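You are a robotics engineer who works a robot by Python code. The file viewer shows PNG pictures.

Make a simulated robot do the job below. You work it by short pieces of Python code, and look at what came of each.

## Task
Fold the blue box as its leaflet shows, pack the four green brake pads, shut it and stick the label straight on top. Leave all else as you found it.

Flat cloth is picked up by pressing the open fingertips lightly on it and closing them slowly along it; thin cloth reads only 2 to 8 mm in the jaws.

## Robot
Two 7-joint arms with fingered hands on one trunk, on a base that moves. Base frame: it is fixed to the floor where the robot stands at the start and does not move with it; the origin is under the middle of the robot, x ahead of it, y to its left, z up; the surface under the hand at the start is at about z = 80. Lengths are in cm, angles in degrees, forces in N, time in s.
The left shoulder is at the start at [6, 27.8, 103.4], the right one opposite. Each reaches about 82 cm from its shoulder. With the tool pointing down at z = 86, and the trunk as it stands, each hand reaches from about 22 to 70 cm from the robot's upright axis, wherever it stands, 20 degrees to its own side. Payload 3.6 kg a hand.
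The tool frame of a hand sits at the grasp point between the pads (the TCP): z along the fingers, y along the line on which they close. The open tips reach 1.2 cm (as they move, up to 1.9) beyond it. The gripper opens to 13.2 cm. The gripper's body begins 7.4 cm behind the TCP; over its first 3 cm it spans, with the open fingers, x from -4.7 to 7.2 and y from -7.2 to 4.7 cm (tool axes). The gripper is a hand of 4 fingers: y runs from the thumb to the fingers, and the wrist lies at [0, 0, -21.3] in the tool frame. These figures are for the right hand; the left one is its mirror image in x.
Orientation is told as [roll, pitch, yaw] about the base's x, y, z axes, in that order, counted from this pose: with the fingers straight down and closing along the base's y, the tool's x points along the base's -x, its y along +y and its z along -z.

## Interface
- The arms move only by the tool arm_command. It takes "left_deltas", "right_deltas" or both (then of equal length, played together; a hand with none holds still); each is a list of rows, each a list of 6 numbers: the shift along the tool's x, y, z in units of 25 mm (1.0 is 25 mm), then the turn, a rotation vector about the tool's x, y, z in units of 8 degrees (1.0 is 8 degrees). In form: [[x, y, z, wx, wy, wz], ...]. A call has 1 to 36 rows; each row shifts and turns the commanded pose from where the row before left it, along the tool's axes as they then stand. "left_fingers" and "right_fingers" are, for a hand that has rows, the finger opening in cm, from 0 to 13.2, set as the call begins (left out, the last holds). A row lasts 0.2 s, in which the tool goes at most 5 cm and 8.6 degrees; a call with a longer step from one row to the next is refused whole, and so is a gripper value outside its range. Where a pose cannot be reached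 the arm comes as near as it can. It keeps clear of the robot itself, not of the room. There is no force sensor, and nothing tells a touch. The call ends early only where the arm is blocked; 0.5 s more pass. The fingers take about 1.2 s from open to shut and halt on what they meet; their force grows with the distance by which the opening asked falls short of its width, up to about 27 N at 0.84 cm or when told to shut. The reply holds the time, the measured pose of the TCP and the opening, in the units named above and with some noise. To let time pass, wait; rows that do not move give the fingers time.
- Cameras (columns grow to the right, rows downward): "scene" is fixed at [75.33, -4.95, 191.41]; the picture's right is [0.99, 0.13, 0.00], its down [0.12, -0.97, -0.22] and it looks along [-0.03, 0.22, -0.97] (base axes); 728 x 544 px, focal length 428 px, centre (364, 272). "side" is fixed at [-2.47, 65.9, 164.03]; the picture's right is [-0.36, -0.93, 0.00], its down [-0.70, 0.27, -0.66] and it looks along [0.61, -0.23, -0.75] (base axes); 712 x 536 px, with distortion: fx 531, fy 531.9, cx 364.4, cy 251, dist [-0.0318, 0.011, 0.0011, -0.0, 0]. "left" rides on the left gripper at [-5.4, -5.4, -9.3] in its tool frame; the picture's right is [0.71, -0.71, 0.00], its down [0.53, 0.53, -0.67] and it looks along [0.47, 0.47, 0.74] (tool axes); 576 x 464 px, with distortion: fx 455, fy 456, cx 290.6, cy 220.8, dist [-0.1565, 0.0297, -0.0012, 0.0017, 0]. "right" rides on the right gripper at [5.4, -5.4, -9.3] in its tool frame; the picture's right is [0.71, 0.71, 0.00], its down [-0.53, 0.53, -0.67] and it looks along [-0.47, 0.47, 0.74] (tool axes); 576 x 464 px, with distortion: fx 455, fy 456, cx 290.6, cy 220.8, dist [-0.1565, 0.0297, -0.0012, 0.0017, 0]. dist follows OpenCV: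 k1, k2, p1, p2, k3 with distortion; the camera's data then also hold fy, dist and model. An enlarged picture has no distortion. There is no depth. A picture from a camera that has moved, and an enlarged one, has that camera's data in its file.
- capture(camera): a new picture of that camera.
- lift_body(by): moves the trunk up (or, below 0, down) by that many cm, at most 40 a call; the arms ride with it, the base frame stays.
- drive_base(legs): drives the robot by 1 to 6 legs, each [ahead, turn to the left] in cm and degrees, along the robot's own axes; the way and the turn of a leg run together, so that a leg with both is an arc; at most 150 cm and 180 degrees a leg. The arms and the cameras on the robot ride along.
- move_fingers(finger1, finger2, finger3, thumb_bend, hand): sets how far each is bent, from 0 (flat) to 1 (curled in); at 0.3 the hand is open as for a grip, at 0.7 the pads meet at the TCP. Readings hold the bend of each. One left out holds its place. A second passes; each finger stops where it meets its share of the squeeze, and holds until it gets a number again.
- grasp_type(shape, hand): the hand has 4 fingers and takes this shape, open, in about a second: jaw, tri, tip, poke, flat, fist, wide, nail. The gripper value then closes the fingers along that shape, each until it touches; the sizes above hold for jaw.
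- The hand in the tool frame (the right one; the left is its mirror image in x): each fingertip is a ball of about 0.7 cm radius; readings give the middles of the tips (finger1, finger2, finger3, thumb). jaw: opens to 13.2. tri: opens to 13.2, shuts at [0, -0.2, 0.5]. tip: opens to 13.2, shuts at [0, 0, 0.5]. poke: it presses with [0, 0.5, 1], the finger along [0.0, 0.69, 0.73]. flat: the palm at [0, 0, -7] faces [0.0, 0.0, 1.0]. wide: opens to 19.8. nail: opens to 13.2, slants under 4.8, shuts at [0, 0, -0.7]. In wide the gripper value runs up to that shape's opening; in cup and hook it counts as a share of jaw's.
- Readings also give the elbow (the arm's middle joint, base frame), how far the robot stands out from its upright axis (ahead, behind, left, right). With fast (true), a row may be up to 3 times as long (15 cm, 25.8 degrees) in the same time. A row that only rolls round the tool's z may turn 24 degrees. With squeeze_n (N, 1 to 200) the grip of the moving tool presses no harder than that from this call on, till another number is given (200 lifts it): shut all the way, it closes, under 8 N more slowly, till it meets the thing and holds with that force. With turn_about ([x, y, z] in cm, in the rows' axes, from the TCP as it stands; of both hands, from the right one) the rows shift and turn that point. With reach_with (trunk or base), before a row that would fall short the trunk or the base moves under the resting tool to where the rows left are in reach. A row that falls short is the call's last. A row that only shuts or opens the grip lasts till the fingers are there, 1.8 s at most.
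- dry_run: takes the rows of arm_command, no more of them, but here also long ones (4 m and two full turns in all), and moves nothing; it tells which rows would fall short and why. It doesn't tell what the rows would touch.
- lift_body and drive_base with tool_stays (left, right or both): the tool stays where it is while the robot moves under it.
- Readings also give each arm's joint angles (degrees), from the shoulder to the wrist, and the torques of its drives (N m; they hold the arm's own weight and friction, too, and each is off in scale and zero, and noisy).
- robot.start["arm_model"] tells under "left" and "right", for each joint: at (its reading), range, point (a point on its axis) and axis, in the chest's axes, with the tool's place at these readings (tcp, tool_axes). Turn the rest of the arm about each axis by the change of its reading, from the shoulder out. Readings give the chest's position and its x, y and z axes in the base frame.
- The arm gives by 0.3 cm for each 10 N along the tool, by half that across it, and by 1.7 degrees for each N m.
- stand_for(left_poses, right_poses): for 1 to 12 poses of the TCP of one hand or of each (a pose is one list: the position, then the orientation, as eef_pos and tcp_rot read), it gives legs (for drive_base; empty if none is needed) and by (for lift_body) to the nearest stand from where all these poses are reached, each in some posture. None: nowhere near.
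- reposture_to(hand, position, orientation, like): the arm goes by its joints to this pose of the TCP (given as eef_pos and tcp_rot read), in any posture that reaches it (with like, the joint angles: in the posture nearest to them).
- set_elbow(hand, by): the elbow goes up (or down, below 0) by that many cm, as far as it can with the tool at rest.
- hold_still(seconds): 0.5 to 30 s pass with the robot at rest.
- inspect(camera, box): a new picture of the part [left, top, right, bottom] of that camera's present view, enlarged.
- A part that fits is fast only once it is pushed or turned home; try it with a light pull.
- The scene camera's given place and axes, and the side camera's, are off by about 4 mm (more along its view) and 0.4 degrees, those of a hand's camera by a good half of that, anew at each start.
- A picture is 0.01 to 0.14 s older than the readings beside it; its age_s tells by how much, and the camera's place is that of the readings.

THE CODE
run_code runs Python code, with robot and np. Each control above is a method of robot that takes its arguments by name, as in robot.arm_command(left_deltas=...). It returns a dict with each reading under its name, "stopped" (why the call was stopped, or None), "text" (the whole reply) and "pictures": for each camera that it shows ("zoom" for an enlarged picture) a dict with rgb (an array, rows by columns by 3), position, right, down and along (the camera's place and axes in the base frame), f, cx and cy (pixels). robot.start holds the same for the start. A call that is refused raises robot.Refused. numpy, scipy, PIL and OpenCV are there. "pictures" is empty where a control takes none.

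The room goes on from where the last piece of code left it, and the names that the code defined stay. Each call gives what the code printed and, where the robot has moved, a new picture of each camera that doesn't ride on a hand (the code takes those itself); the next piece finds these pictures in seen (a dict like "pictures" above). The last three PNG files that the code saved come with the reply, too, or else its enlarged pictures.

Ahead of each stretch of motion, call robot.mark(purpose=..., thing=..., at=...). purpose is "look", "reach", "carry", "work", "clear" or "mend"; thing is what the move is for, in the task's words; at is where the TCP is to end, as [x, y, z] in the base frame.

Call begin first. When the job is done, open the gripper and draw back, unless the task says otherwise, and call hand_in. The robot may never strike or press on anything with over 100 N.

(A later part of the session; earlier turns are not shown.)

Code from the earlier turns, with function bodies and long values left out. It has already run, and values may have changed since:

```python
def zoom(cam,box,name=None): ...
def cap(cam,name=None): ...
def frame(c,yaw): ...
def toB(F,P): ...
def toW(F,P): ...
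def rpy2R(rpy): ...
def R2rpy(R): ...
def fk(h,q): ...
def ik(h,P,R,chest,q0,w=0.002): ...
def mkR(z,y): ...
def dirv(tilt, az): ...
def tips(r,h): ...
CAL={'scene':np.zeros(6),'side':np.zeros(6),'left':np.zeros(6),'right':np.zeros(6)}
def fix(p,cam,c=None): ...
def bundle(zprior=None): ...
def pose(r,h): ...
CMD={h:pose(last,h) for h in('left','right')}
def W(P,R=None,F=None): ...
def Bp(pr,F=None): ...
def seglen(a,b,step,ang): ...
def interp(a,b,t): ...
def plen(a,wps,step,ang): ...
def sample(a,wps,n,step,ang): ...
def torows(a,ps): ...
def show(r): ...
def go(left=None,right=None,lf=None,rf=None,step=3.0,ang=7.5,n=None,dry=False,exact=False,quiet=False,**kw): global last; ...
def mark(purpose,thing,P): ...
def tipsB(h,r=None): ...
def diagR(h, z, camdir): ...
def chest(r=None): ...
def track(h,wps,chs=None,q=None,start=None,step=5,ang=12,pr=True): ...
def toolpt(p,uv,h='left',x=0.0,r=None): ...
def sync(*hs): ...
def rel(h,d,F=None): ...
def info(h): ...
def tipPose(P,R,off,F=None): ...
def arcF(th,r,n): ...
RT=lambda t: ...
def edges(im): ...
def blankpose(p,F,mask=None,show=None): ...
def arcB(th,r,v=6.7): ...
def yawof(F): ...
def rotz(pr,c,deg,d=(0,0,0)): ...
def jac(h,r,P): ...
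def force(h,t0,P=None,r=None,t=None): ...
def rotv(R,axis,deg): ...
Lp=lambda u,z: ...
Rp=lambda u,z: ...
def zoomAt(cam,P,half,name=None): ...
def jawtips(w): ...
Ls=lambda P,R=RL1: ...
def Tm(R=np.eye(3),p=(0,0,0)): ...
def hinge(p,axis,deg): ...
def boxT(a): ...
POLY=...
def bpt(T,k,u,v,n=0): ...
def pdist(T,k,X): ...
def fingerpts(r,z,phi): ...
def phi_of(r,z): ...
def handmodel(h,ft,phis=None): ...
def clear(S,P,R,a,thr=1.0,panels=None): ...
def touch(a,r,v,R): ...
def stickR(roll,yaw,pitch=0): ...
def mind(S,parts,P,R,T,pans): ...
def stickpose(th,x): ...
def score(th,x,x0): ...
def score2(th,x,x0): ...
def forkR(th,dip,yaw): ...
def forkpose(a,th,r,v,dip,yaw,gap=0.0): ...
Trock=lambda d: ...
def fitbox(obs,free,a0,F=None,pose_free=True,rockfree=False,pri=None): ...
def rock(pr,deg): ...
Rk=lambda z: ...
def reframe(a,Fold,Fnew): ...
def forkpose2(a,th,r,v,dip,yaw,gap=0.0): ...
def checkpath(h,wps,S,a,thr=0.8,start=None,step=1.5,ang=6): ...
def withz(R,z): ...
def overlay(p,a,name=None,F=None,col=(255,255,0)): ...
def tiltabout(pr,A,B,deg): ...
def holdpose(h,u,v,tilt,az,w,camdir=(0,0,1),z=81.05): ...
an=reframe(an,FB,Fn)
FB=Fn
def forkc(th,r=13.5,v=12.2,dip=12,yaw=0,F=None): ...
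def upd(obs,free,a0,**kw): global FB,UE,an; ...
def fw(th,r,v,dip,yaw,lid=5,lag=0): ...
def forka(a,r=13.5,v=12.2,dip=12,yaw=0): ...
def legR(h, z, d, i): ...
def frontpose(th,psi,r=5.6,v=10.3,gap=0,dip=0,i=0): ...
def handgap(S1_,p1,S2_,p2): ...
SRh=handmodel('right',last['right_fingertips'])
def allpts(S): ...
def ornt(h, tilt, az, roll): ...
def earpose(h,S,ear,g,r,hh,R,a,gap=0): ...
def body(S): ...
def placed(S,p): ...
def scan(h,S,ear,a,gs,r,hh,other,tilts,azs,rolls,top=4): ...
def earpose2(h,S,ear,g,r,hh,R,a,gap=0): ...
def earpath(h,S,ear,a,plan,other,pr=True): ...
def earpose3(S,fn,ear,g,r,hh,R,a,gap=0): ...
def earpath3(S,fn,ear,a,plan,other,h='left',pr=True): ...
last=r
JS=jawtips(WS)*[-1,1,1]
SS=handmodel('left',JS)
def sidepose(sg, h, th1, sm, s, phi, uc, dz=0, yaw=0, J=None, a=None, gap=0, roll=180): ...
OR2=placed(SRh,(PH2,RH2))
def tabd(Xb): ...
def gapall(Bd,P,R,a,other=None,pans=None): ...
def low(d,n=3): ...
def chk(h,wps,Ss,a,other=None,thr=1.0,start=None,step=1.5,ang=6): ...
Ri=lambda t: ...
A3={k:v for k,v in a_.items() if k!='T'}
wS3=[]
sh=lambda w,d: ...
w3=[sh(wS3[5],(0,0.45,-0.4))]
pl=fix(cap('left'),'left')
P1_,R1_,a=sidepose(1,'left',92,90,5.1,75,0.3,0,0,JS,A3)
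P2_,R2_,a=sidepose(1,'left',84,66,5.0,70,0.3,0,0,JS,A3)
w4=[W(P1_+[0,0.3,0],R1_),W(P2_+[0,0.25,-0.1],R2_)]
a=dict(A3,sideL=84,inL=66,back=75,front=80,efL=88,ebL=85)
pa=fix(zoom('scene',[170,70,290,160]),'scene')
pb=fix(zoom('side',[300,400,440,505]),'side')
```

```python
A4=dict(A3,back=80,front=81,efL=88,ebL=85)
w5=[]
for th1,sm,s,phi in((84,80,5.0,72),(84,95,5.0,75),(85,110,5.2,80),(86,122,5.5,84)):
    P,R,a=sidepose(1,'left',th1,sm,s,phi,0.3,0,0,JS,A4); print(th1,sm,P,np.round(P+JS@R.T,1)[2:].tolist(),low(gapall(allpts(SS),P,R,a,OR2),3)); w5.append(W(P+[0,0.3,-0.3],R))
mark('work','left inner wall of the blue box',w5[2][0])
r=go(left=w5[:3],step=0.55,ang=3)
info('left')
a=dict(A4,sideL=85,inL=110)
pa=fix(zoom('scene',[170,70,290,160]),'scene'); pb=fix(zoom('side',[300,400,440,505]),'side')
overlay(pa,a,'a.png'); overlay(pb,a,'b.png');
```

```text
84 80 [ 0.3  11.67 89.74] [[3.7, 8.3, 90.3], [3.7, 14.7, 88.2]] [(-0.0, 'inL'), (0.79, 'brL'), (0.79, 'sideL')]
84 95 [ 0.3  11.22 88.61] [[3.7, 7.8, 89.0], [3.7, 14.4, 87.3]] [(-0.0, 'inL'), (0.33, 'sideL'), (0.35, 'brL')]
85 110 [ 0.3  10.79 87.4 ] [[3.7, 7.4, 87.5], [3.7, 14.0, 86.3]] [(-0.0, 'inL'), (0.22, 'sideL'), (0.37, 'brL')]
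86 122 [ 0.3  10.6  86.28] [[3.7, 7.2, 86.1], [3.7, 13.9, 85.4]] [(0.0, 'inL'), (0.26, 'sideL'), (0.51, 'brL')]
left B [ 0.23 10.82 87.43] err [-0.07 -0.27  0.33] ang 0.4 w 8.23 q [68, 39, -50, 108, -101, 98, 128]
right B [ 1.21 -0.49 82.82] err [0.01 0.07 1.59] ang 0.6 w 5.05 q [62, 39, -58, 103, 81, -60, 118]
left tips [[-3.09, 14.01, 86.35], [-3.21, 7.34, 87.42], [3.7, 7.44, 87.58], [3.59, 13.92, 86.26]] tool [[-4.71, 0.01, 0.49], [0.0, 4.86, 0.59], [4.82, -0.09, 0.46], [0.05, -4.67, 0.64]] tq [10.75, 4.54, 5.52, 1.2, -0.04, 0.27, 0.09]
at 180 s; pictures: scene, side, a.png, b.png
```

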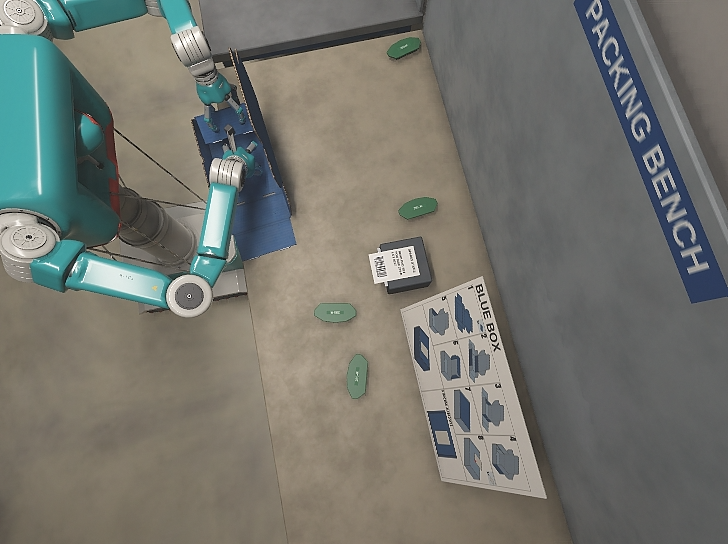

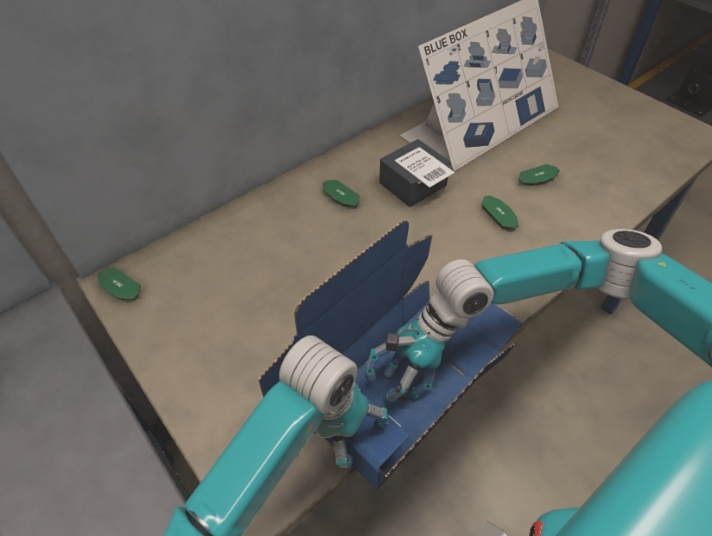

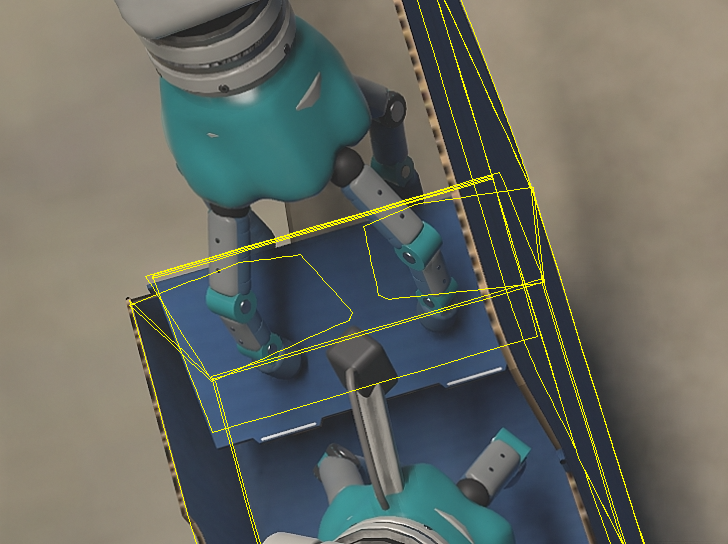

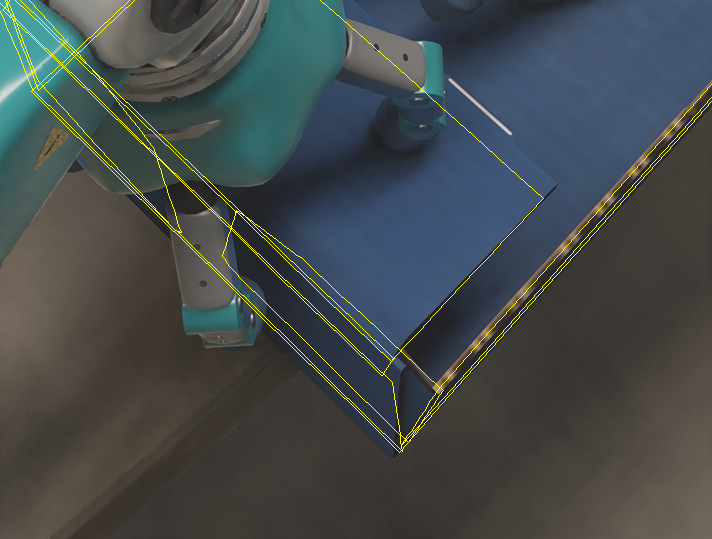

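```python
RpL=diagR('left',(np.sin(np.radians(7)),-np.sin(np.radians(3)),-1),(0,1,0))
Pa=np.array([0.3,10.6,85.3]); print(np.round(Pa+JS@RpL.T,2))
print(low(gapall(allpts(SS),Pa,RpL,dict(A4,sideL=89,inL=130,back=85),OR2),5))
Pp=np.array([0.4,12.35,83.9]); Sp=handmodel('left',jawtips(1.8)*[-1,1,1])
print(low(gapall(allpts(Sp),Pp,RpL,dict(A4,sideL=90,inL=180,back=86),OR2),8))
print(robot.dry_run(left_deltas=torows(CMD['left'],[W(Pa,RpL),W(Pp,RpL)]))['text'])
mark('work','left inner wall of the blue box',W(Pa,RpL)[0])
r=go(left=[W(Pa,RpL)],step=0.5,ang=3)
info('left')
a=dict(A4,sideL=89,inL=130)
pa=fix(zoom('scene',[170,70,290,160]),'scene'); pb=fix(zoom('side',[300,400,440,505]),'side')
overlay(pa,a,'a.png'); overlay(pb,a,'b.png');
```

```text
[[-2.97 13.95 84.22]
 [-3.02  7.2  84.57]
 [ 3.69  7.2  85.39]
 [ 3.74 13.95 85.04]]
[(-0.43, 'inL'), (0.5, 'ebL'), (0.59, 'sideL'), (0.73, 'efL'), (0.95, 'brL')]
[(-0.24, 'inL'), (-0.17, 'ebL'), (0.17, 'sideL'), (0.18, 'efL'), (1.16, 'brL'), (2.35, 'base'), (2.49, 'table'), (2.85, 'tuck')]
every row is in reach
left fingertips at the last pose, as now bent (base frame): [[24.2, 59.9, 83.1], [27.0, 53.8, 83.4], [33.1, 56.7, 84.2], [30.2, 62.7, 83.8]]
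left B [ 0.21 10.28 85.74] err [-0.09 -0.32  0.44] ang 0.2 w 8.18 q [71, 36, -56, 110, -109, 100, 133]
right B [ 1.21 -0.48 82.78] err [0.   0.09 1.55] ang 0.7 w 5.11 q [62, 39, -58, 102, 81, -60, 118]
left tips [[-3.01, 13.58, 84.66], [-3.15, 6.82, 84.91], [3.69, 6.92, 85.89], [3.63, 13.51, 85.35]] tool [[-4.71, 0.01, 0.49], [0.0, 4.86, 0.59], [4.82, -0.09, 0.46], [0.05, -4.67, 0.64]] tq [10.55, 4.33, 5.65, 0.7, -0.03, 0.5, 0.04]
at 181 s; pictures: scene, side, a.png, b.png
```

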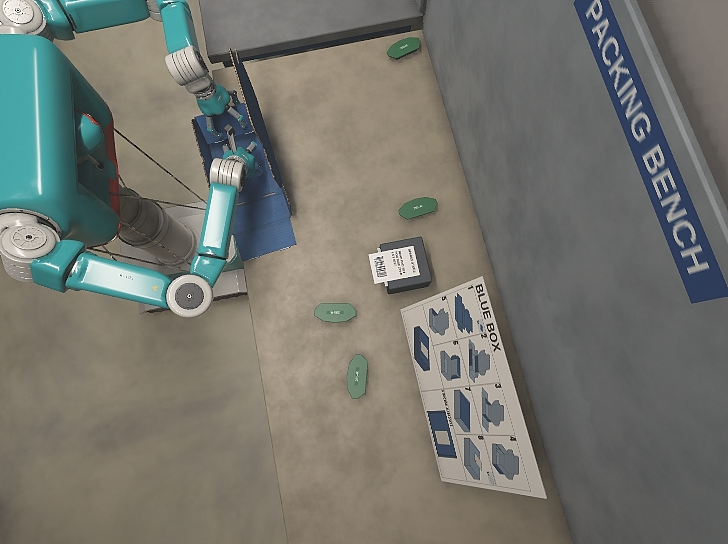

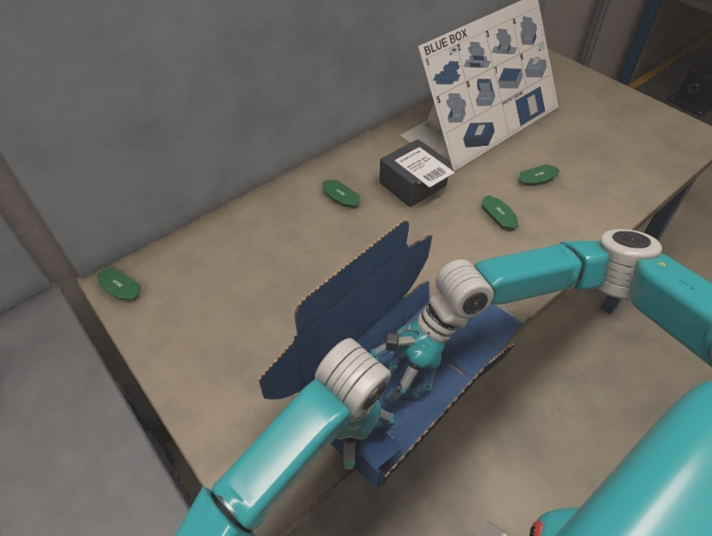

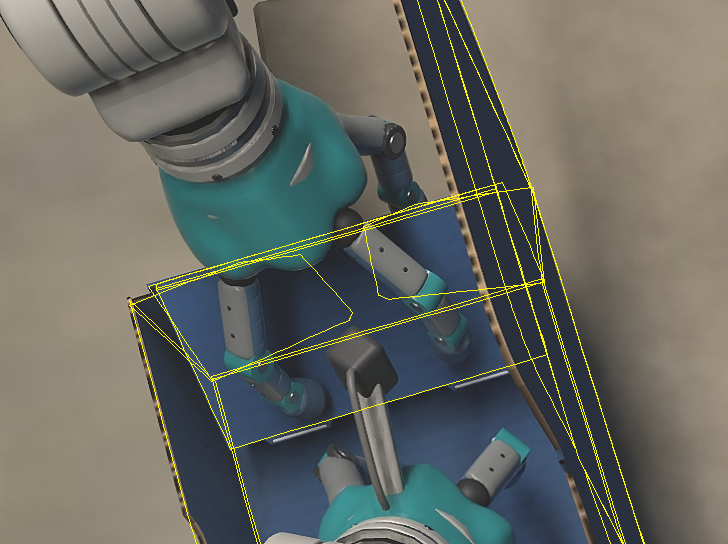

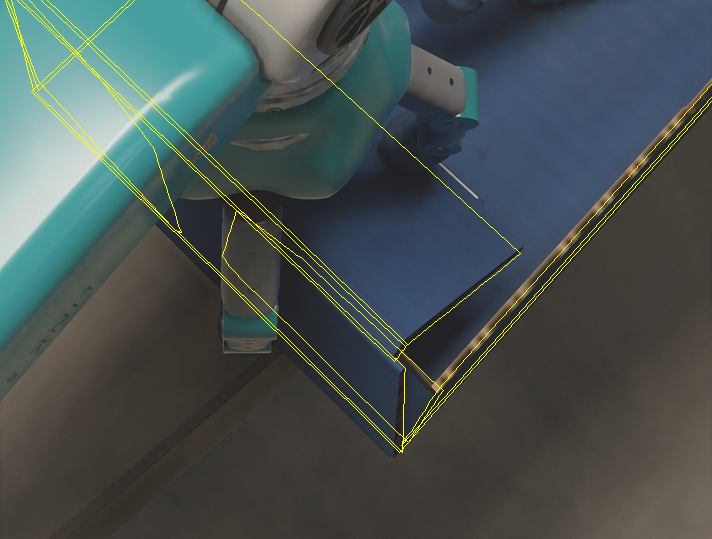

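```python
Pm=np.array([0.4,11.75,84.2])
mark('work','left inner wall of the blue box',W(Pp,RpL)[0])
r=go(left=[W(Pm,RpL)],n=5,lf=4.4)
print(r['text'][:300]); info('left')
a=dict(A4,sideL=89,inL=158)
pa=fix(zoom('scene',[170,70,290,160]),'scene'); pb=fix(zoom('side',[300,400,440,505]),'side')
overlay(pa,a,'a.png'); overlay(pb,a,'b.png');
```

```text
left B [ 0.31 11.14 84.88] err [-0.09 -0.61  0.68] ang 1.0 w 6.25 q [69, 37, -56, 111, -110, 99, 132]
right B [ 1.19 -0.49 82.8 ] err [-0.01  0.08  1.57] ang 0.8 w 5.07 q [62, 39, -58, 103, 80, -60, 118]
time: 182.6
left_eef_pos: [28.97, 57.35, 84.88]
left_tcp_rot: [-2.4, 7.9, 160.0]
left_gripper_width: 6.25
left_shape: jaw
left_bend: [0.54, 0.47, 0.52, 0.51]
left_fingertips: [[-3.4, 0.06, 0.43], [0.02, 4.42, 0.46], [3.6, -0.04, 0.45], [0.06, -3.5, 0.31]]
left_joint angles: [68.8, 37.4, -56.2, 111.3
left tips [[-2.04, 13.47, 83.98], [-2.75, 7.98, 84.24], [2.89, 8.59, 84.93], [2.87, 13.54, 84.73]] tool [[-3.4, 0.06, 0.43], [0.02, 4.42, 0.46], [3.6, -0.04, 0.45], [0.06, -3.5, 0.31]] tq [7.05, 7.53, 1.95, -0.97, 0.08, 1.92, -0.06]
at 183 s; pictures: scene, side, a.png, b.png
```

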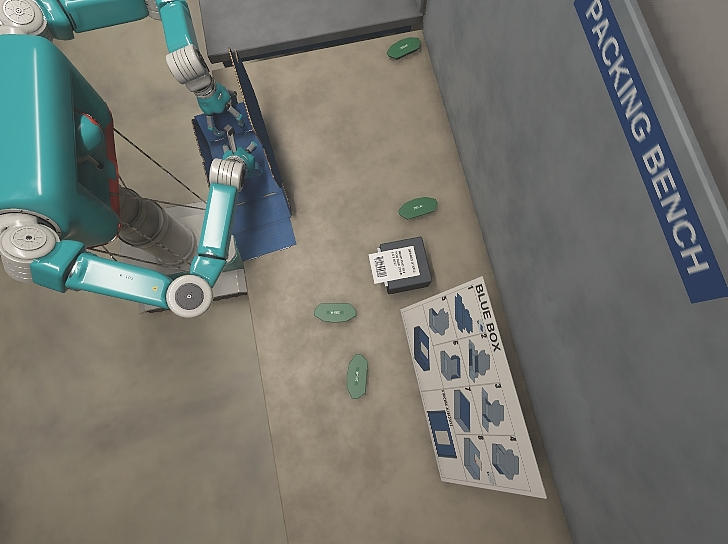

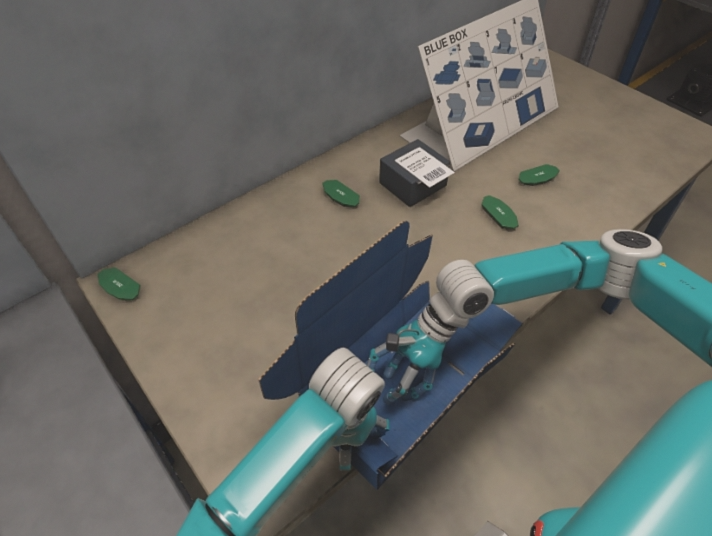

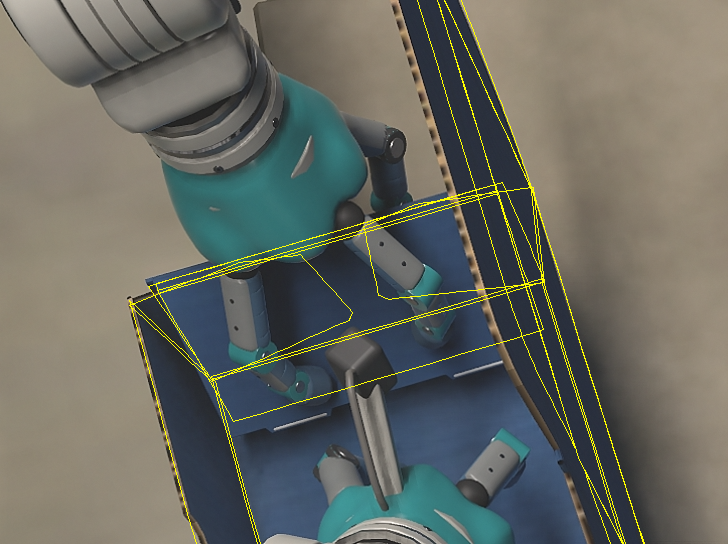

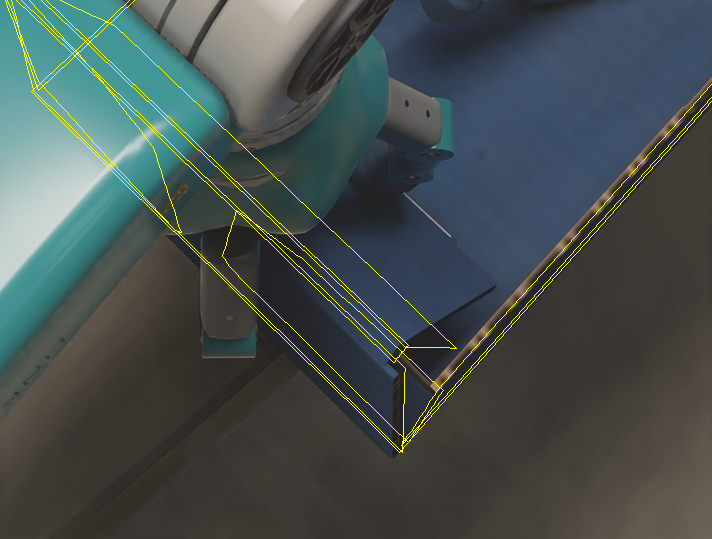

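```python
Pp=np.array([0.4,12.45,83.6])
mark('work','left inner wall of the blue box',W(Pp,RpL)[0])
r=go(left=[W(Pp,RpL)],n=8,lf=0.0)
print(r['text'][:300]); info('left')
a=dict(A4,sideL=90,inL=175)
pa=fix(zoom('scene',[170,70,290,160]),'scene'); pb=fix(zoom('side',[300,400,440,505]),'side')
overlay(pa,a,'a.png'); overlay(pb,a,'b.png');
```

```text
left B [ 0.34 11.46 84.66] err [-0.06 -0.99  1.06] ang 1.9 w 6.17 q [68, 39, -56, 112, -110, 98, 132]
right B [ 1.35 -0.47 82.81] err [0.14 0.1  1.58] ang 1.1 w 5.07 q [62, 39, -58, 103, 80, -59, 118]
time: 184.6
left_eef_pos: [28.86, 57.66, 84.66]
left_tcp_rot: [-2.1, 8.6, 159.6]
left_gripper_width: 6.17
left_shape: jaw
left_bend: [0.55, 0.47, 0.52, 0.52]
left_fingertips: [[-3.09, 0.06, 0.36], [0.02, 4.42, 0.46], [3.6, -0.04, 0.45], [0.06, -3.5, 0.31]]
left_joint angles: [67.9, 38.6, -55.9, 112.
left tips [[-1.78, 13.59, 83.84], [-2.74, 8.32, 84.05], [2.91, 8.9, 84.76], [2.92, 13.84, 84.49]] tool [[-3.09, 0.06, 0.36], [0.02, 4.42, 0.46], [3.6, -0.04, 0.45], [0.06, -3.5, 0.31]] tq [4.47, 10.63, -1.94, -2.57, -0.06, 3.7, -0.03]
at 185 s; pictures: scene, side, a.png, b.png
```

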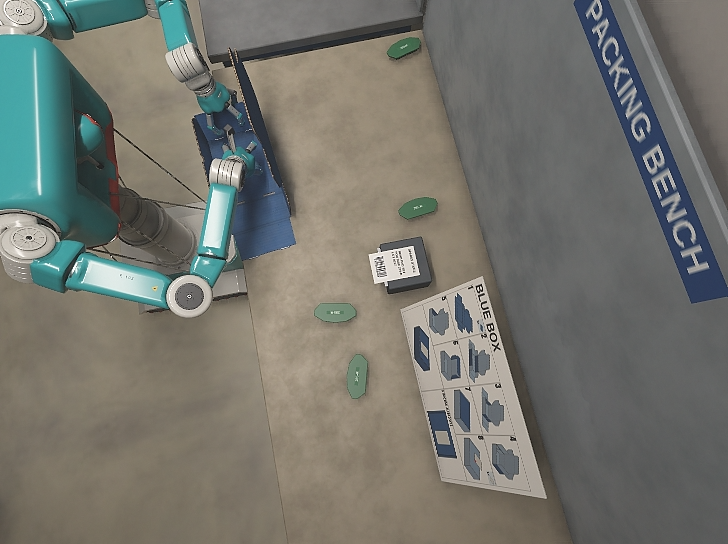

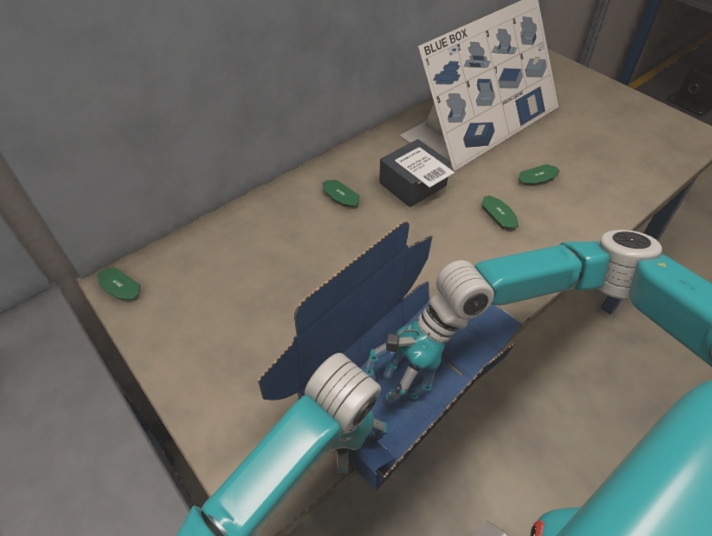

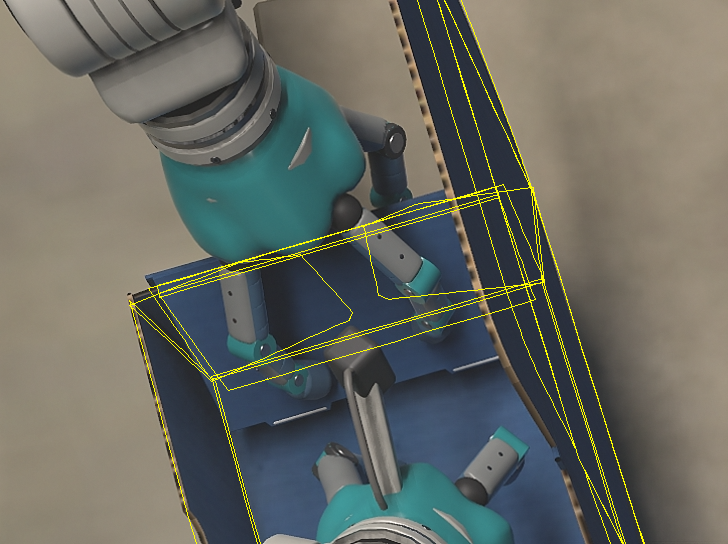

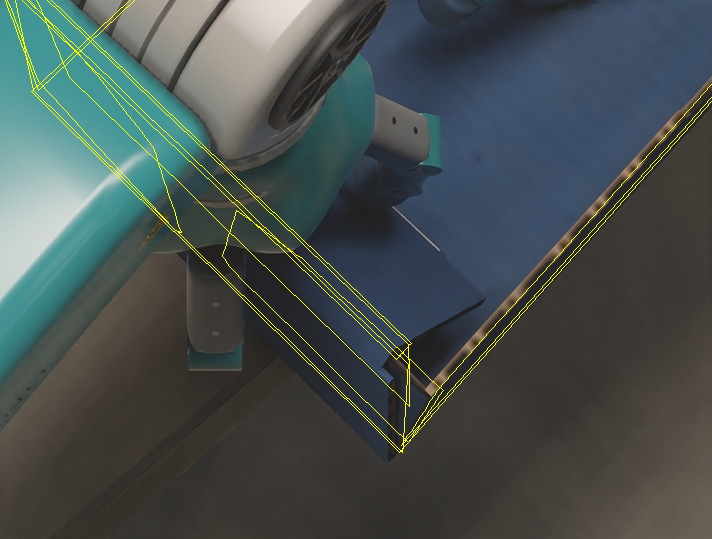

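```python
pa=fix(zoom('side',[350,445,410,495],'a.png'),'side'); pb=fix(zoom('scene',[180,100,250,150],'b.png'),'scene'); pl=cap('left','l.png'); print(last['text'])
```

```text
time: 184.6
left_eef_pos: [28.86, 57.66, 84.66]
left_tcp_rot: [-2.1, 8.6, 159.6]
left_gripper_width: 6.17
left_shape: jaw
left_bend: [0.55, 0.47, 0.52, 0.52]
left_fingertips: [[-3.09, 0.06, 0.36], [0.02, 4.42, 0.46], [3.6, -0.04, 0.45], [0.06, -3.5, 0.31]]
left_joint angles: [67.9, 38.6, -55.9, 112.3, -109.9, 98.0, 131.7]
left_joint torques: [4.47, 10.63, -1.94, -2.57, -0.06, 3.7, -0.03]
left_elbow: [10.34, 82.32, 99.86]
right_eef_pos: [34.9, 47.32, 82.81]
right_tcp_rot: [-29.3, 26.8, -128.4]
right_gripper_width: 5.07
right_shape: jaw
right_bend: [0.55, 0.55, 0.55, 0.54]
right_fingertips: [[3.21, 0.02, 0.48], [0.07, 3.12, 0.53], [-3.18, 0.0, 0.49], [-0.02, -3.2, 0.43]]
right_joint angles: [62.2, 38.8, -58.2, 102.6, 80.4, -59.1, 117.5]
right_joint torques: [0.48, 5.92, -7.41, 0.07, -0.69, -3.38, -0.2]
right_elbow: [34.37, 5.69, 96.89]
left joints allow a turn about the tool's z of: [310.0, -50.0]
trunk travel left (down, up): [-34.9, 32.7]
robot x, y, heading: [-8.51, 34.12, 18.5]
stands out: [50.3, 26.1, 45.9, 47.2]
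chest position: [-7.36, 34.38, 107.24]
chest axes: [[0.9462, 0.3176, -0.0612], [-0.3182, 0.948, 0.0012], [0.0584, 0.0183, 0.9981]]
at 188 s; pictures: a.png, b.png, l.png
```

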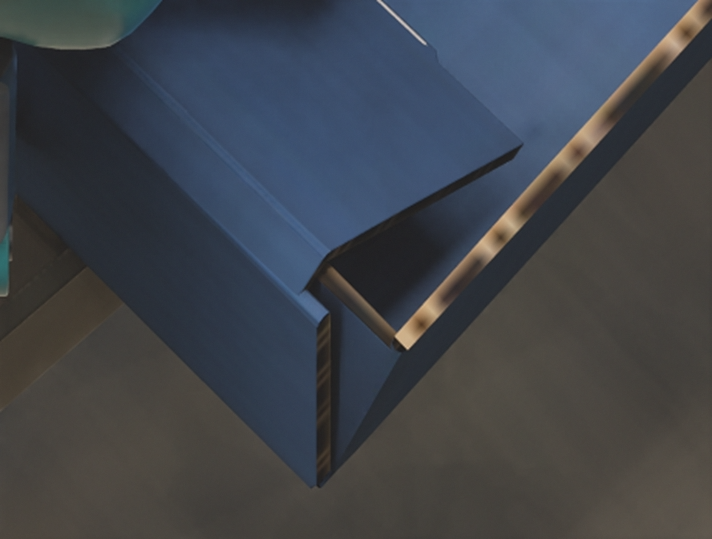

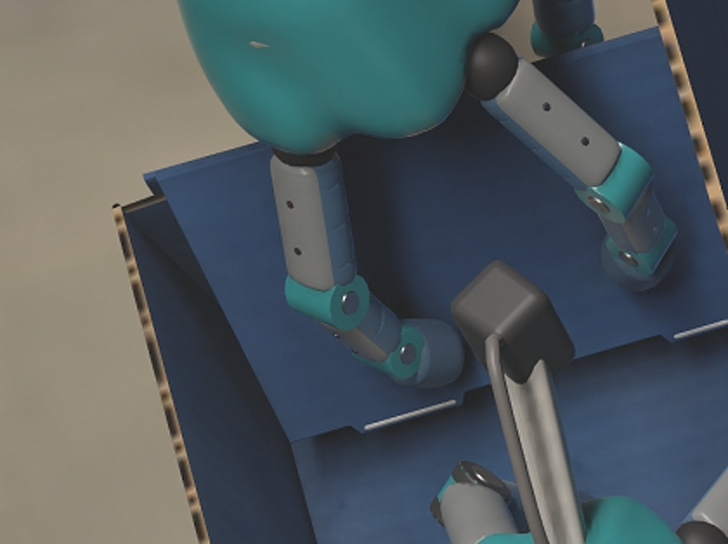

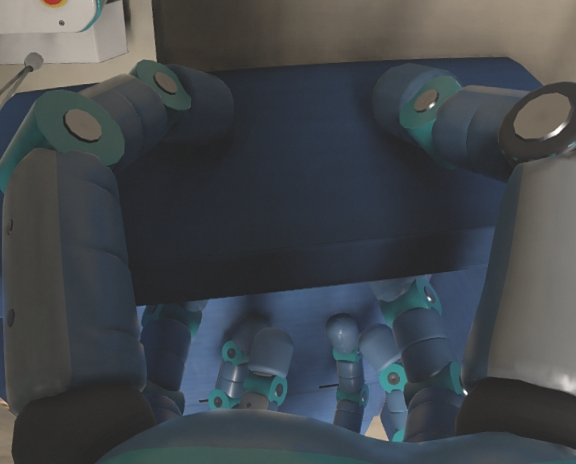

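```python
r=robot.capture(camera='left'); print(r['text'][:700]); last=r
obs=[(pa,'inL',-7.48,27.8,(520,149)),(pa,'inL',-7.8,20.55,(326,259)),(pa,'brL',-7.8,19.95,(304,291)),(pa,'sideL',-8.15,19.95,(322,320)),(pa,'sideL',-8.15,12.42,(321,482)),(pa,'front',-15.45,12.2,(401,342)),
 (pb,'inL',-7.48,27.8,(290,442)),(pb,'sideL',-8.15,19.95,(146,177)),(pb,'front',-15.45,12.2,(118,208))]
pc=fix(zoom('scene',[205,170,315,270],'b.png'),'scene'); pd=fix(zoom('side',[230,280,460,440],'c.png'),'side')
Fn,a_,x_=fitbox(obs,['sideL','brL','inL','front'],dict(A4,sideL=88,brL=50,inL=145),pose_free=True)
overlay(pa,a_,'a.png'); overlay(pc,a_,'b.png'); overlay(pd,dict(a_,back=83),'c.png');
```

```text
taken
pose [-0.04  0.2  -0.56] rock -0.0 {'sideL': np.float64(87.9), 'brL': np.float64(59.9), 'inL': np.float64(142.7), 'front': np.float64(81.3)} res [0.01 0.09 0.06 0.14 0.12 0.07 0.03 0.03 0.07]
at 190 s; pictures: a.png, b.png, c.png
```

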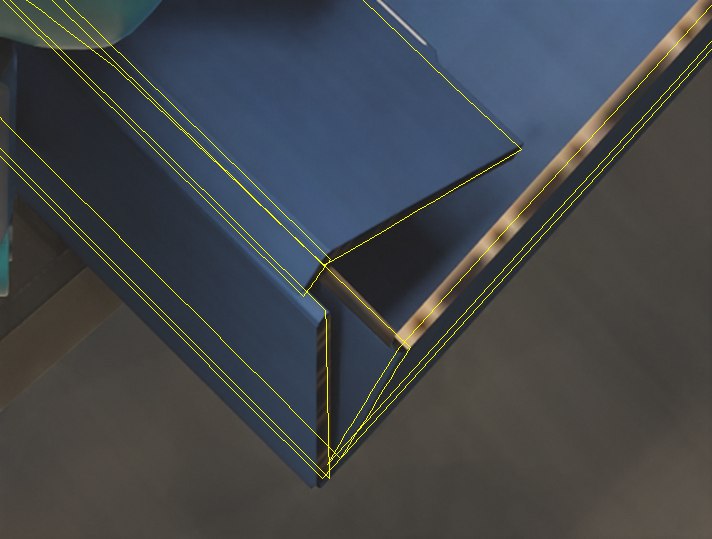

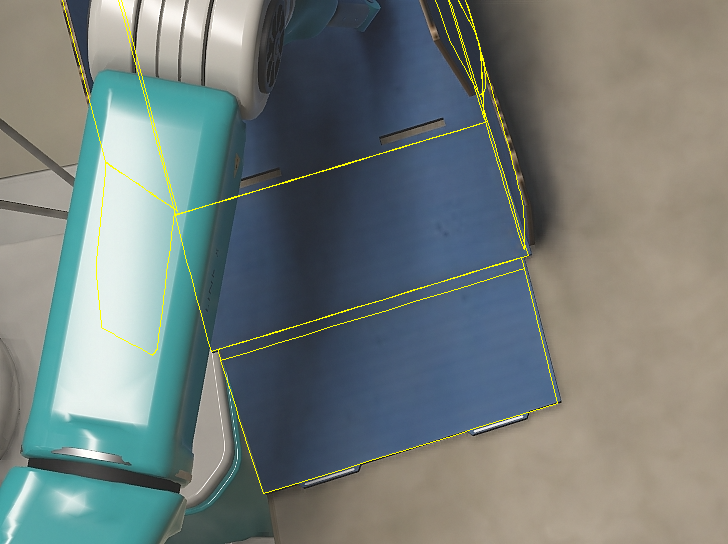

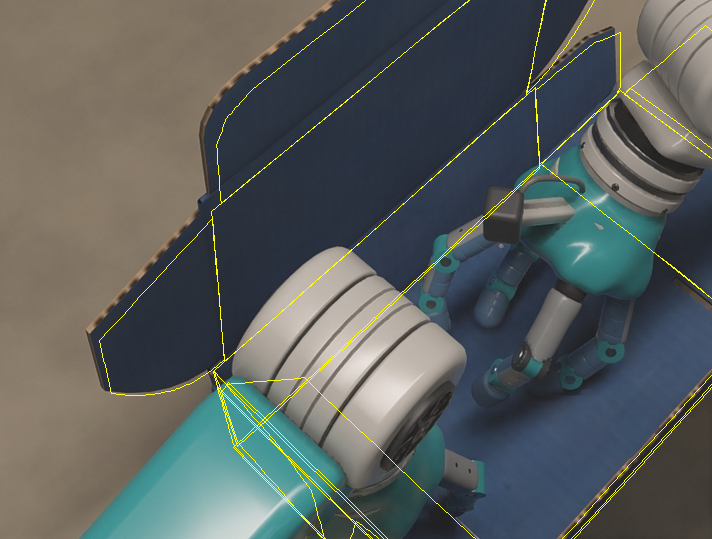

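```python
wR=[]
for th1,sm,s,phi,gap in((88,128,5.4,86,0),(86,108,5.0,78,0),(80,90,4.6,66,0),(68,80,4.0,54,0.2),(56,74,3.6,44,1.2)):
    P,R,a=sidepose(1,'left',th1,sm,s,phi,0.3,0,0,JS,A4,gap); print(th1,sm,P,low(gapall(allpts(SS),P,R,a,OR2),3)); wR.append(W(P+[0,0.3,-0.1],R))
mark('mend','left inner wall of the blue box',wR[-1][0])
r=go(left=wR,step=1.2,ang=6,lf=8.2)
info('left')
a=dict(A4,sideL=58,inL=76,back=77,front=80)
pa=fix(zoom('scene',[170,60,305,160]),'scene'); pb=fix(zoom('side',[260,370,440,505]),'side'); pc=fix(zoom('scene',[205,170,315,270]),'scene')
overlay(pa,a,'a.png'); overlay(pb,a,'b.png'); overlay(pc,a,'c.png');
```

```text
88 128 [ 0.3  10.69 85.71] [(-0.0, 'inL'), (0.58, 'sideL'), (0.81, 'efL')]
86 108 [ 0.3  10.84 87.43] [(-0.0, 'inL'), (0.34, 'sideL'), (0.56, 'brL')]
80 90 [ 0.3  12.29 88.75] [(0.0, 'inL'), (0.68, 'sideL'), (0.73, 'brL')]
68 80 [ 0.3  15.25 89.11] [(0.2, 'inL'), (1.63, 'brL'), (1.63, 'sideL')]
56 74 [ 0.3  18.56 88.96] [(1.2, 'inL'), (3.08, 'brL'), (3.08, 'sideL')]
left B [ 0.27 18.7  89.12] err [-0.03 -0.16  0.26] ang 0.4 w 8.23 q [36, 57, -23, 118, -84, 72, 102]
right B [ 1.35 -0.47 82.82] err [0.15 0.09 1.59] ang 0.8 w 5.07 q [62, 39, -58, 103, 81, -59, 118]
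left tips [[-3.08, 20.7, 86.32], [-3.1, 15.87, 91.14], [3.68, 16.0, 91.22], [3.71, 20.7, 86.33]] tool [[-4.78, -0.02, 0.49], [0.05, 4.8, 0.61], [4.8, -0.03, 0.5], [0.01, -4.83, 0.52]] tq [8.7, 7.17, 7.13, 1.87, 0.32, -0.24, 0.03]
at 193 s; pictures: scene, side, a.png, b.png, c.png
```

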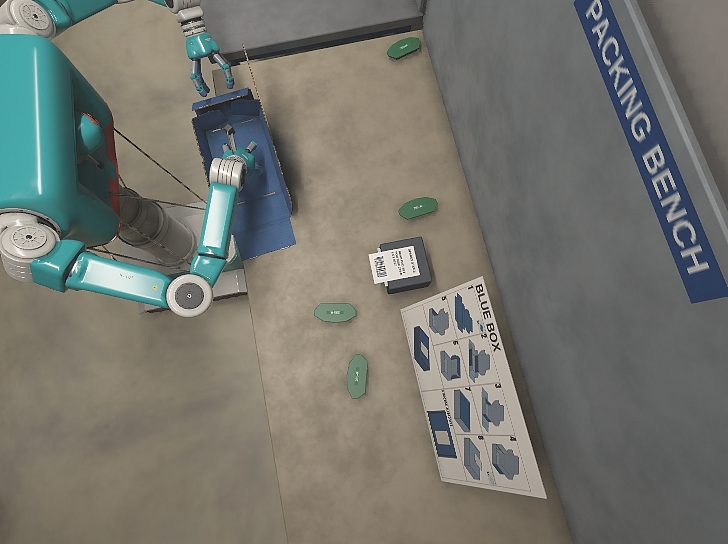

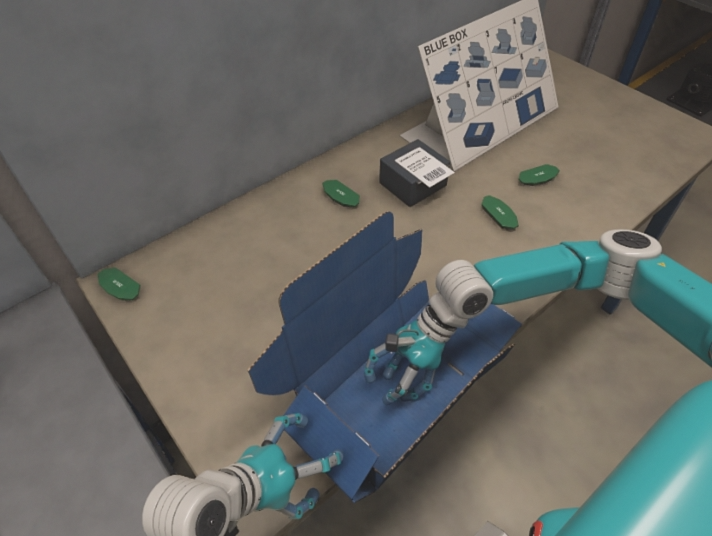

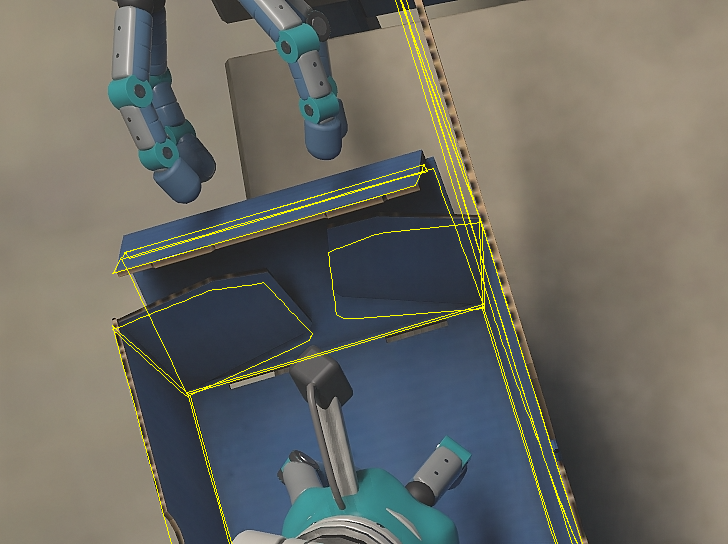

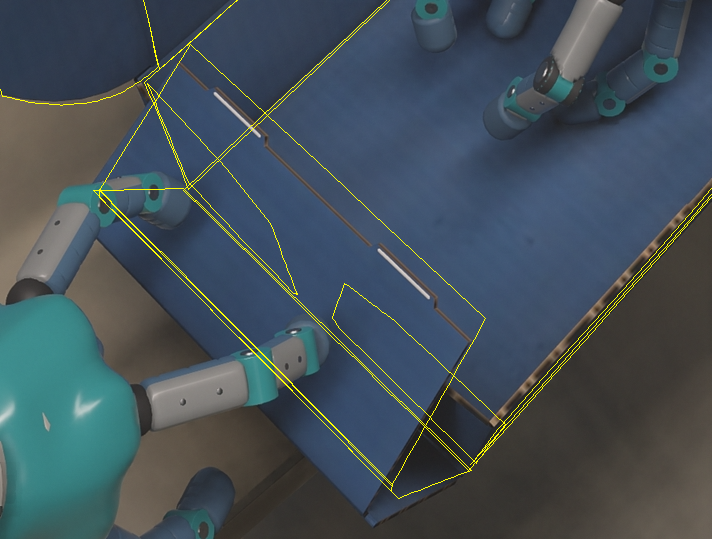

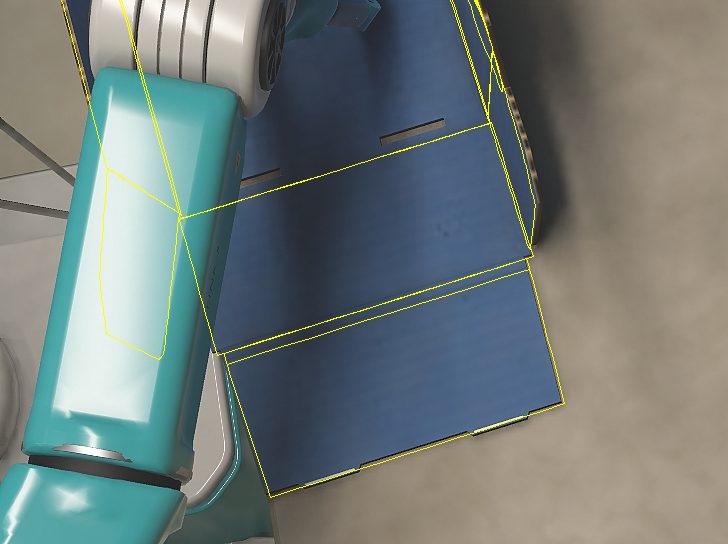

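```python
obs=[(pc,'inR',-7.48,-27.8,(269,494)),(pc,'inR',7.48,-27.8,(561,403)),(pc,'base',4.28,-11.87,(412,130)),(pa,'base',-4.28,11.87,(252,379)),(pa,'base',4.28,11.87,(416,331)),
(pb,'inL',-7.48,27.8,(470,341)),(pb,'inL',7.48,27.8,(180,62)),(pb,'sideL',-8.15,19.95,(374,524)),(pb,'front',-15.45,12.2,(494,422)),(pa,'inL',-7.48,27.8,(113,274)),(pa,'inL',7.48,27.8,(419,187)),(pa,'front',-15.45,12.2,(114,320)),(pa,'ebL',15.35,12.17,(481,217)),(pa,'efL',-13.8,19.8,(268,272)),(pa,'ebL',13.8,19.8,(327,231))]
upd(obs,['sideL','inL','front','back','efL','ebL'],dict(A4,sideL=48,inL=84,back=76,front=81))
A5={k:v for k,v in an.items() if k!='T'}; OR2=placed(SRh,Bp(pose(last,'right')))
WC=2.4; JC=jawtips(WC)*[-1,1,1]; SC=handmodel('left',JC)
def cuppose(th1,b,sm,phi,uc,up=0.0,out=0.0,sg=1,h='left',J=None,a=None):
    # trailing pair on the outer face, leading pair on the top
    J=JC if J is None else J; n='L' if sg>0 else 'R'; a=dict(a or A5); a['side'+n]=th1; a['br'+n]=b; a['in'+n]=sm; T=boxT(a)
    R=ornt(h,90-phi,-90*sg,180); Wd=J@R.T; o=np.argsort(Wd[:,2]); tr,ld=Wd[o[0]],Wd[o[-1]]
    best=None
    for r in np.arange(8.5,3,-0.01):
        c=bpt(T,'side'+n,uc,sg*(12.42+r),-0.85-out); P=c-tr; P[0]=uc; X=(P+ld)[None]
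        if min(pdist(T,k+n,X)[0] for k in('side','br','in'))<0.72+up: break
        best=P
    return best,R,a
for th1,b,sm,phi,up,out in((48,40,84,22,0.6,0.7),(48,40,84,22,0.4,0),(62,40,84,26,0.4,0),(76,42,86,31,0.4,0),(88,48,92,35,0.3,0),(88,60,104,35,0,0),(88,90,134,35,0,0)):
    P,R,a=cuppose(th1,b,sm,phi,0.8,up,out); a.update(efL=max(a['efL'],th1),ebL=max(a['ebL'],th1))
    print(th1,b,P,np.round(P+JC@R.T,2)[2:].tolist(),low(gapall(allpts(SC),P,R,a,OR2,[k for k in POLY if k[0]!='e']),4))
```

```text
pose [-0.04  0.19 -0.12] rock -0.0 {'sideL': np.float64(51.0), 'inL': np.float64(86.9), 'front': np.float64(82.2), 'back': np.float64(76.2), 'efL': np.float64(84.3), 'ebL': np.float64(77.8)} res [0.09 0.11 0.14 0.36 0.07 0.1  0.15 0.17 0.09 0.17 0.11 0.09 0.09 0.11 0.05]
in table frame [-17.15  -2.54   0.  ] yaw 6.0 edge [array([ -6.86, -22.87,   0.  ]), array([-4.16,  2.98,  0.  ]), array([-1.45, 28.84,  0.  ])] robot [-43.49   6.02   0.  ]
48 40 [ 0.8  19.11 86.7 ] [[2.13, 18.15, 87.75], [2.13, 19.15, 85.28]] [(0.49, 'table'), (0.6, 'inL'), (0.72, 'brL'), (0.89, 'sideL')]
48 40 [ 0.8  18.51 87.08] [[2.13, 17.55, 88.13], [2.13, 18.55, 85.66]] [(0.24, 'brL'), (0.24, 'sideL'), (0.41, 'inL'), (0.96, 'table')]
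62 40 [ 0.8  16.69 88.01] [[2.13, 15.66, 88.99], [2.13, 16.82, 86.6]] [(0.04, 'brL'), (0.04, 'sideL'), (0.4, 'inL'), (2.79, 'table')]
76 42 [ 0.8  14.78 88.5 ] [[2.13, 13.67, 89.38], [2.13, 15.03, 87.1]] [(-0.0, 'sideL'), (0.01, 'brL'), (0.41, 'inL'), (4.44, 'table')]
88 48 [ 0.8  13.16 88.42] [[2.13, 11.99, 89.22], [2.13, 13.51, 87.05]] [(-0.0, 'sideL'), (0.18, 'brL'), (0.3, 'inL'), (4.63, 'wingL')]
88 60 [ 0.8  13.14 88.  ] [[2.13, 11.97, 88.8], [2.13, 13.5, 86.63]] [(0.0, 'brL'), (0.0, 'inL'), (-0.0, 'sideL'), (4.63, 'wingL')]
88 90 [ 0.8  13.13 87.72] [[2.13, 11.96, 88.52], [2.13, 13.49, 86.35]] [(-0.0, 'sideL'), (0.01, 'brL'), (0.01, 'inL'), (4.61, 'table')]
at 193 s; pictures: none, as the robot has not moved
```

```python
cp=[cuppose(*x[:4],0.8,*x[4:]) for x in((51,42,87,29,0.9,0.9),(51,42,87,29,0.3,0),(64,42,87,31,0.3,0),(77,44,88,33,0.3,0),(88,48,92,35,0.25,0))]
for P,R,a in cp: print(P,low(gapall(allpts(SC),P,R,a,OR2,[k for k in POLY if k[0]!='e']),3))
wc=[W(P+[0,0.2,-0.2],R) for P,R,a in cp]
chk('left',wc[:1],[SS,SC],A5,OR2,0.4)
mark('reach','top of the left side wall',wc[0][0])
r=go(left=wc[:1],n=7,lf=WC); print(r['time'],r['left_fingertips'])
```

```text
Traceback (most recent call last):
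  File "code138", line 2, in <module>
    for P,R,a in cp: print(P,low(gapall(allpts(SC),P,R,a,OR2,[k for k in POLY if k[0]!='e']),3))
                                 ~~~~~~^^^^^^^^^^^^^^^^^^^^^^^^^^^^^^^^^^^^^^^^^^^^^^^^^^^^^
  File "code120", line 8, in gapall
    T=boxT(a); X=Bd[:,:3]@R.T+P
                 ~~~~~~~~~~~~^~
TypeError: unsupported operand type(s) for +: 'float' and 'NoneType'
at 193 s; pictures: none, as the robot has not moved
```

```python
def cup2(th1,b,sm,phi,uc,r,gap,sg=1,h='left',J=None,a=None):
    J=JC if J is None else J; n='L' if sg>0 else 'R'; a=dict(a or A5); a['side'+n]=th1; a['br'+n]=b; a['in'+n]=sm; T=boxT(a)
    R=ornt(h,90-phi,-90*sg,180); Wd=J@R.T; tr=Wd[np.argmin(Wd[:,2])]
    for o in np.arange(4,-0.5,-0.01):
        P=bpt(T,'side'+n,uc,sg*(12.42+r),-0.85-o)-tr; P[0]=uc
        if min(pdist(T,k+n,P+Wd).min() for k in('side','br','in'))<0.72+gap: break
    return P,R,a
cp=[cup2(*x[:4],0.8,*x[4:]) for x in((51,42,87,27,7.0,0.9),(51,42,87,27,6.9,0),(64,42,87,29,6.9,0),(77,44,88,32,6.9,0))]+[cuppose(88,48,92,35,0.8,0.2,0)]
for P,R,a in cp: print(P,np.round(P+JC@R.T,2)[2:].tolist(),low(gapall(allpts(SC),P,R,a,OR2,[k for k in POLY if k[0]!='e']),4))
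wc=[W(P+[0,0.2,-0.2],R) for P,R,a in cp]
chk('left',wc[:1],[SS,SC],A5,OR2,0.4)
```

```text
[ 0.8  19.84 84.41] [[2.13, 18.79, 85.37], [2.13, 20.0, 83.0]] [(-0.85, 'table'), (0.89, 'brL'), (0.89, 'sideL'), (1.18, 'inL')]
[ 0.8  19.04 84.93] [[2.13, 18.0, 85.89], [2.13, 19.2, 83.52]] [(-0.01, 'brL'), (-0.01, 'sideL'), (0.01, 'table'), (0.25, 'inL')]
[ 0.8  17.49 86.64] [[2.13, 16.41, 87.56], [2.13, 17.7, 85.23]] [(-0.0, 'brL'), (0.01, 'inL'), (0.1, 'sideL'), (2.11, 'table')]
[ 0.8  15.34 87.87] [[2.13, 14.21, 88.73], [2.13, 15.62, 86.47]] [(-0.0, 'brL'), (-0.0, 'inL'), (0.41, 'sideL'), (4.04, 'table')]
[ 0.8  13.16 88.32] [[2.13, 11.98, 89.12], [2.13, 13.51, 86.95]] [(-0.0, 'sideL'), (0.2, 'inL'), (0.24, 'brL'), (4.62, 'wingL')]
  2 / 4 [ 0.68 19.7  85.38] [(0.32, 'table'), (0.32, 'table')]
  3 / 4 [ 0.8  20.04 84.21] [(-1.05, 'table'), (-1.05, 'table')]
left worst (-1.05, 'table')
at 193 s; pictures: none, as the robot has not moved
```

```python
Rf=lambda phi:ornt('left',90-phi,-90,180)
wc=[W(np.array([0.8,19.7,87.3]),Rf(30)),W(np.array([0.8,17.6,87.1]),Rf(30)),W(np.array([0.8,15.5,87.75]),Rf(32)),W(np.array([0.8,13.4,88.1]),Rf(35))]
chk('left',wc[:1],[SS,SC],A5,OR2,0.4)
mark('reach','top of the left side wall',wc[0][0])
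r=go(left=wc[:1],n=8,lf=WC); print(r['time'],r['left_fingertips'])
if r['left_gripper_width']<3.2:
    mark('work','left side wall of the blue box',wc[-1][0])
    r=go(left=wc[1:],step=0.9); info('left')
a=dict(A5,sideL=88,brL=48,inL=92,efL=88,ebL=88)
pa=fix(zoom('scene',[180,80,280,155]),'scene'); pb=fix(zoom('side',[320,420,430,503]),'side')
overlay(pa,a,'a.png'); overlay(pb,a,'b.png'); pl=fix(cap('left'),'left'); overlay(pl,a,'l.png');
```

```text
left worst (1.35, 'brL')
left B [ 0.77 19.51 87.61] err [-0.03 -0.19  0.31] ang 0.3 w 2.43 q [25, 54, -17, 113, -76, 66, 87]
right B [ 1.4  -0.66 82.82] err [0.15 0.09 1.59] ang 0.8 w 5.07 q [62, 39, -58, 103, 81, -59, 118]
195.3 [[-1.82, -0.06, 0.53], [0.01, 1.83, 0.45], [1.81, 0.05, 0.57], [0.01, -1.98, 0.44]]
left B [ 0.82 13.34 88.33] err [ 0.02 -0.06  0.23] ang 0.2 w 2.44 q [36, 50, -26, 115, -87, 64, 101]
right B [ 1.4  -0.66 82.82] err [0.15 0.09 1.59] ang 0.8 w 5.07 q [62, 39, -58, 103, 81, -59, 118]
left tips [[-0.62, 13.66, 86.9], [-0.5, 12.12, 89.14], [2.06, 12.12, 89.09], [2.23, 13.78, 86.94]] tool [[-1.98, 0.06, 0.55], [0.03, 1.9, 0.53], [1.81, 0.05, 0.57], [0.01, -1.98, 0.44]] tq [9.33, 5.69, 6.55, 3.28, 0.29, -0.38, 0.08]
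at 197 s; pictures: scene, side, a.png, b.png, l.png
```

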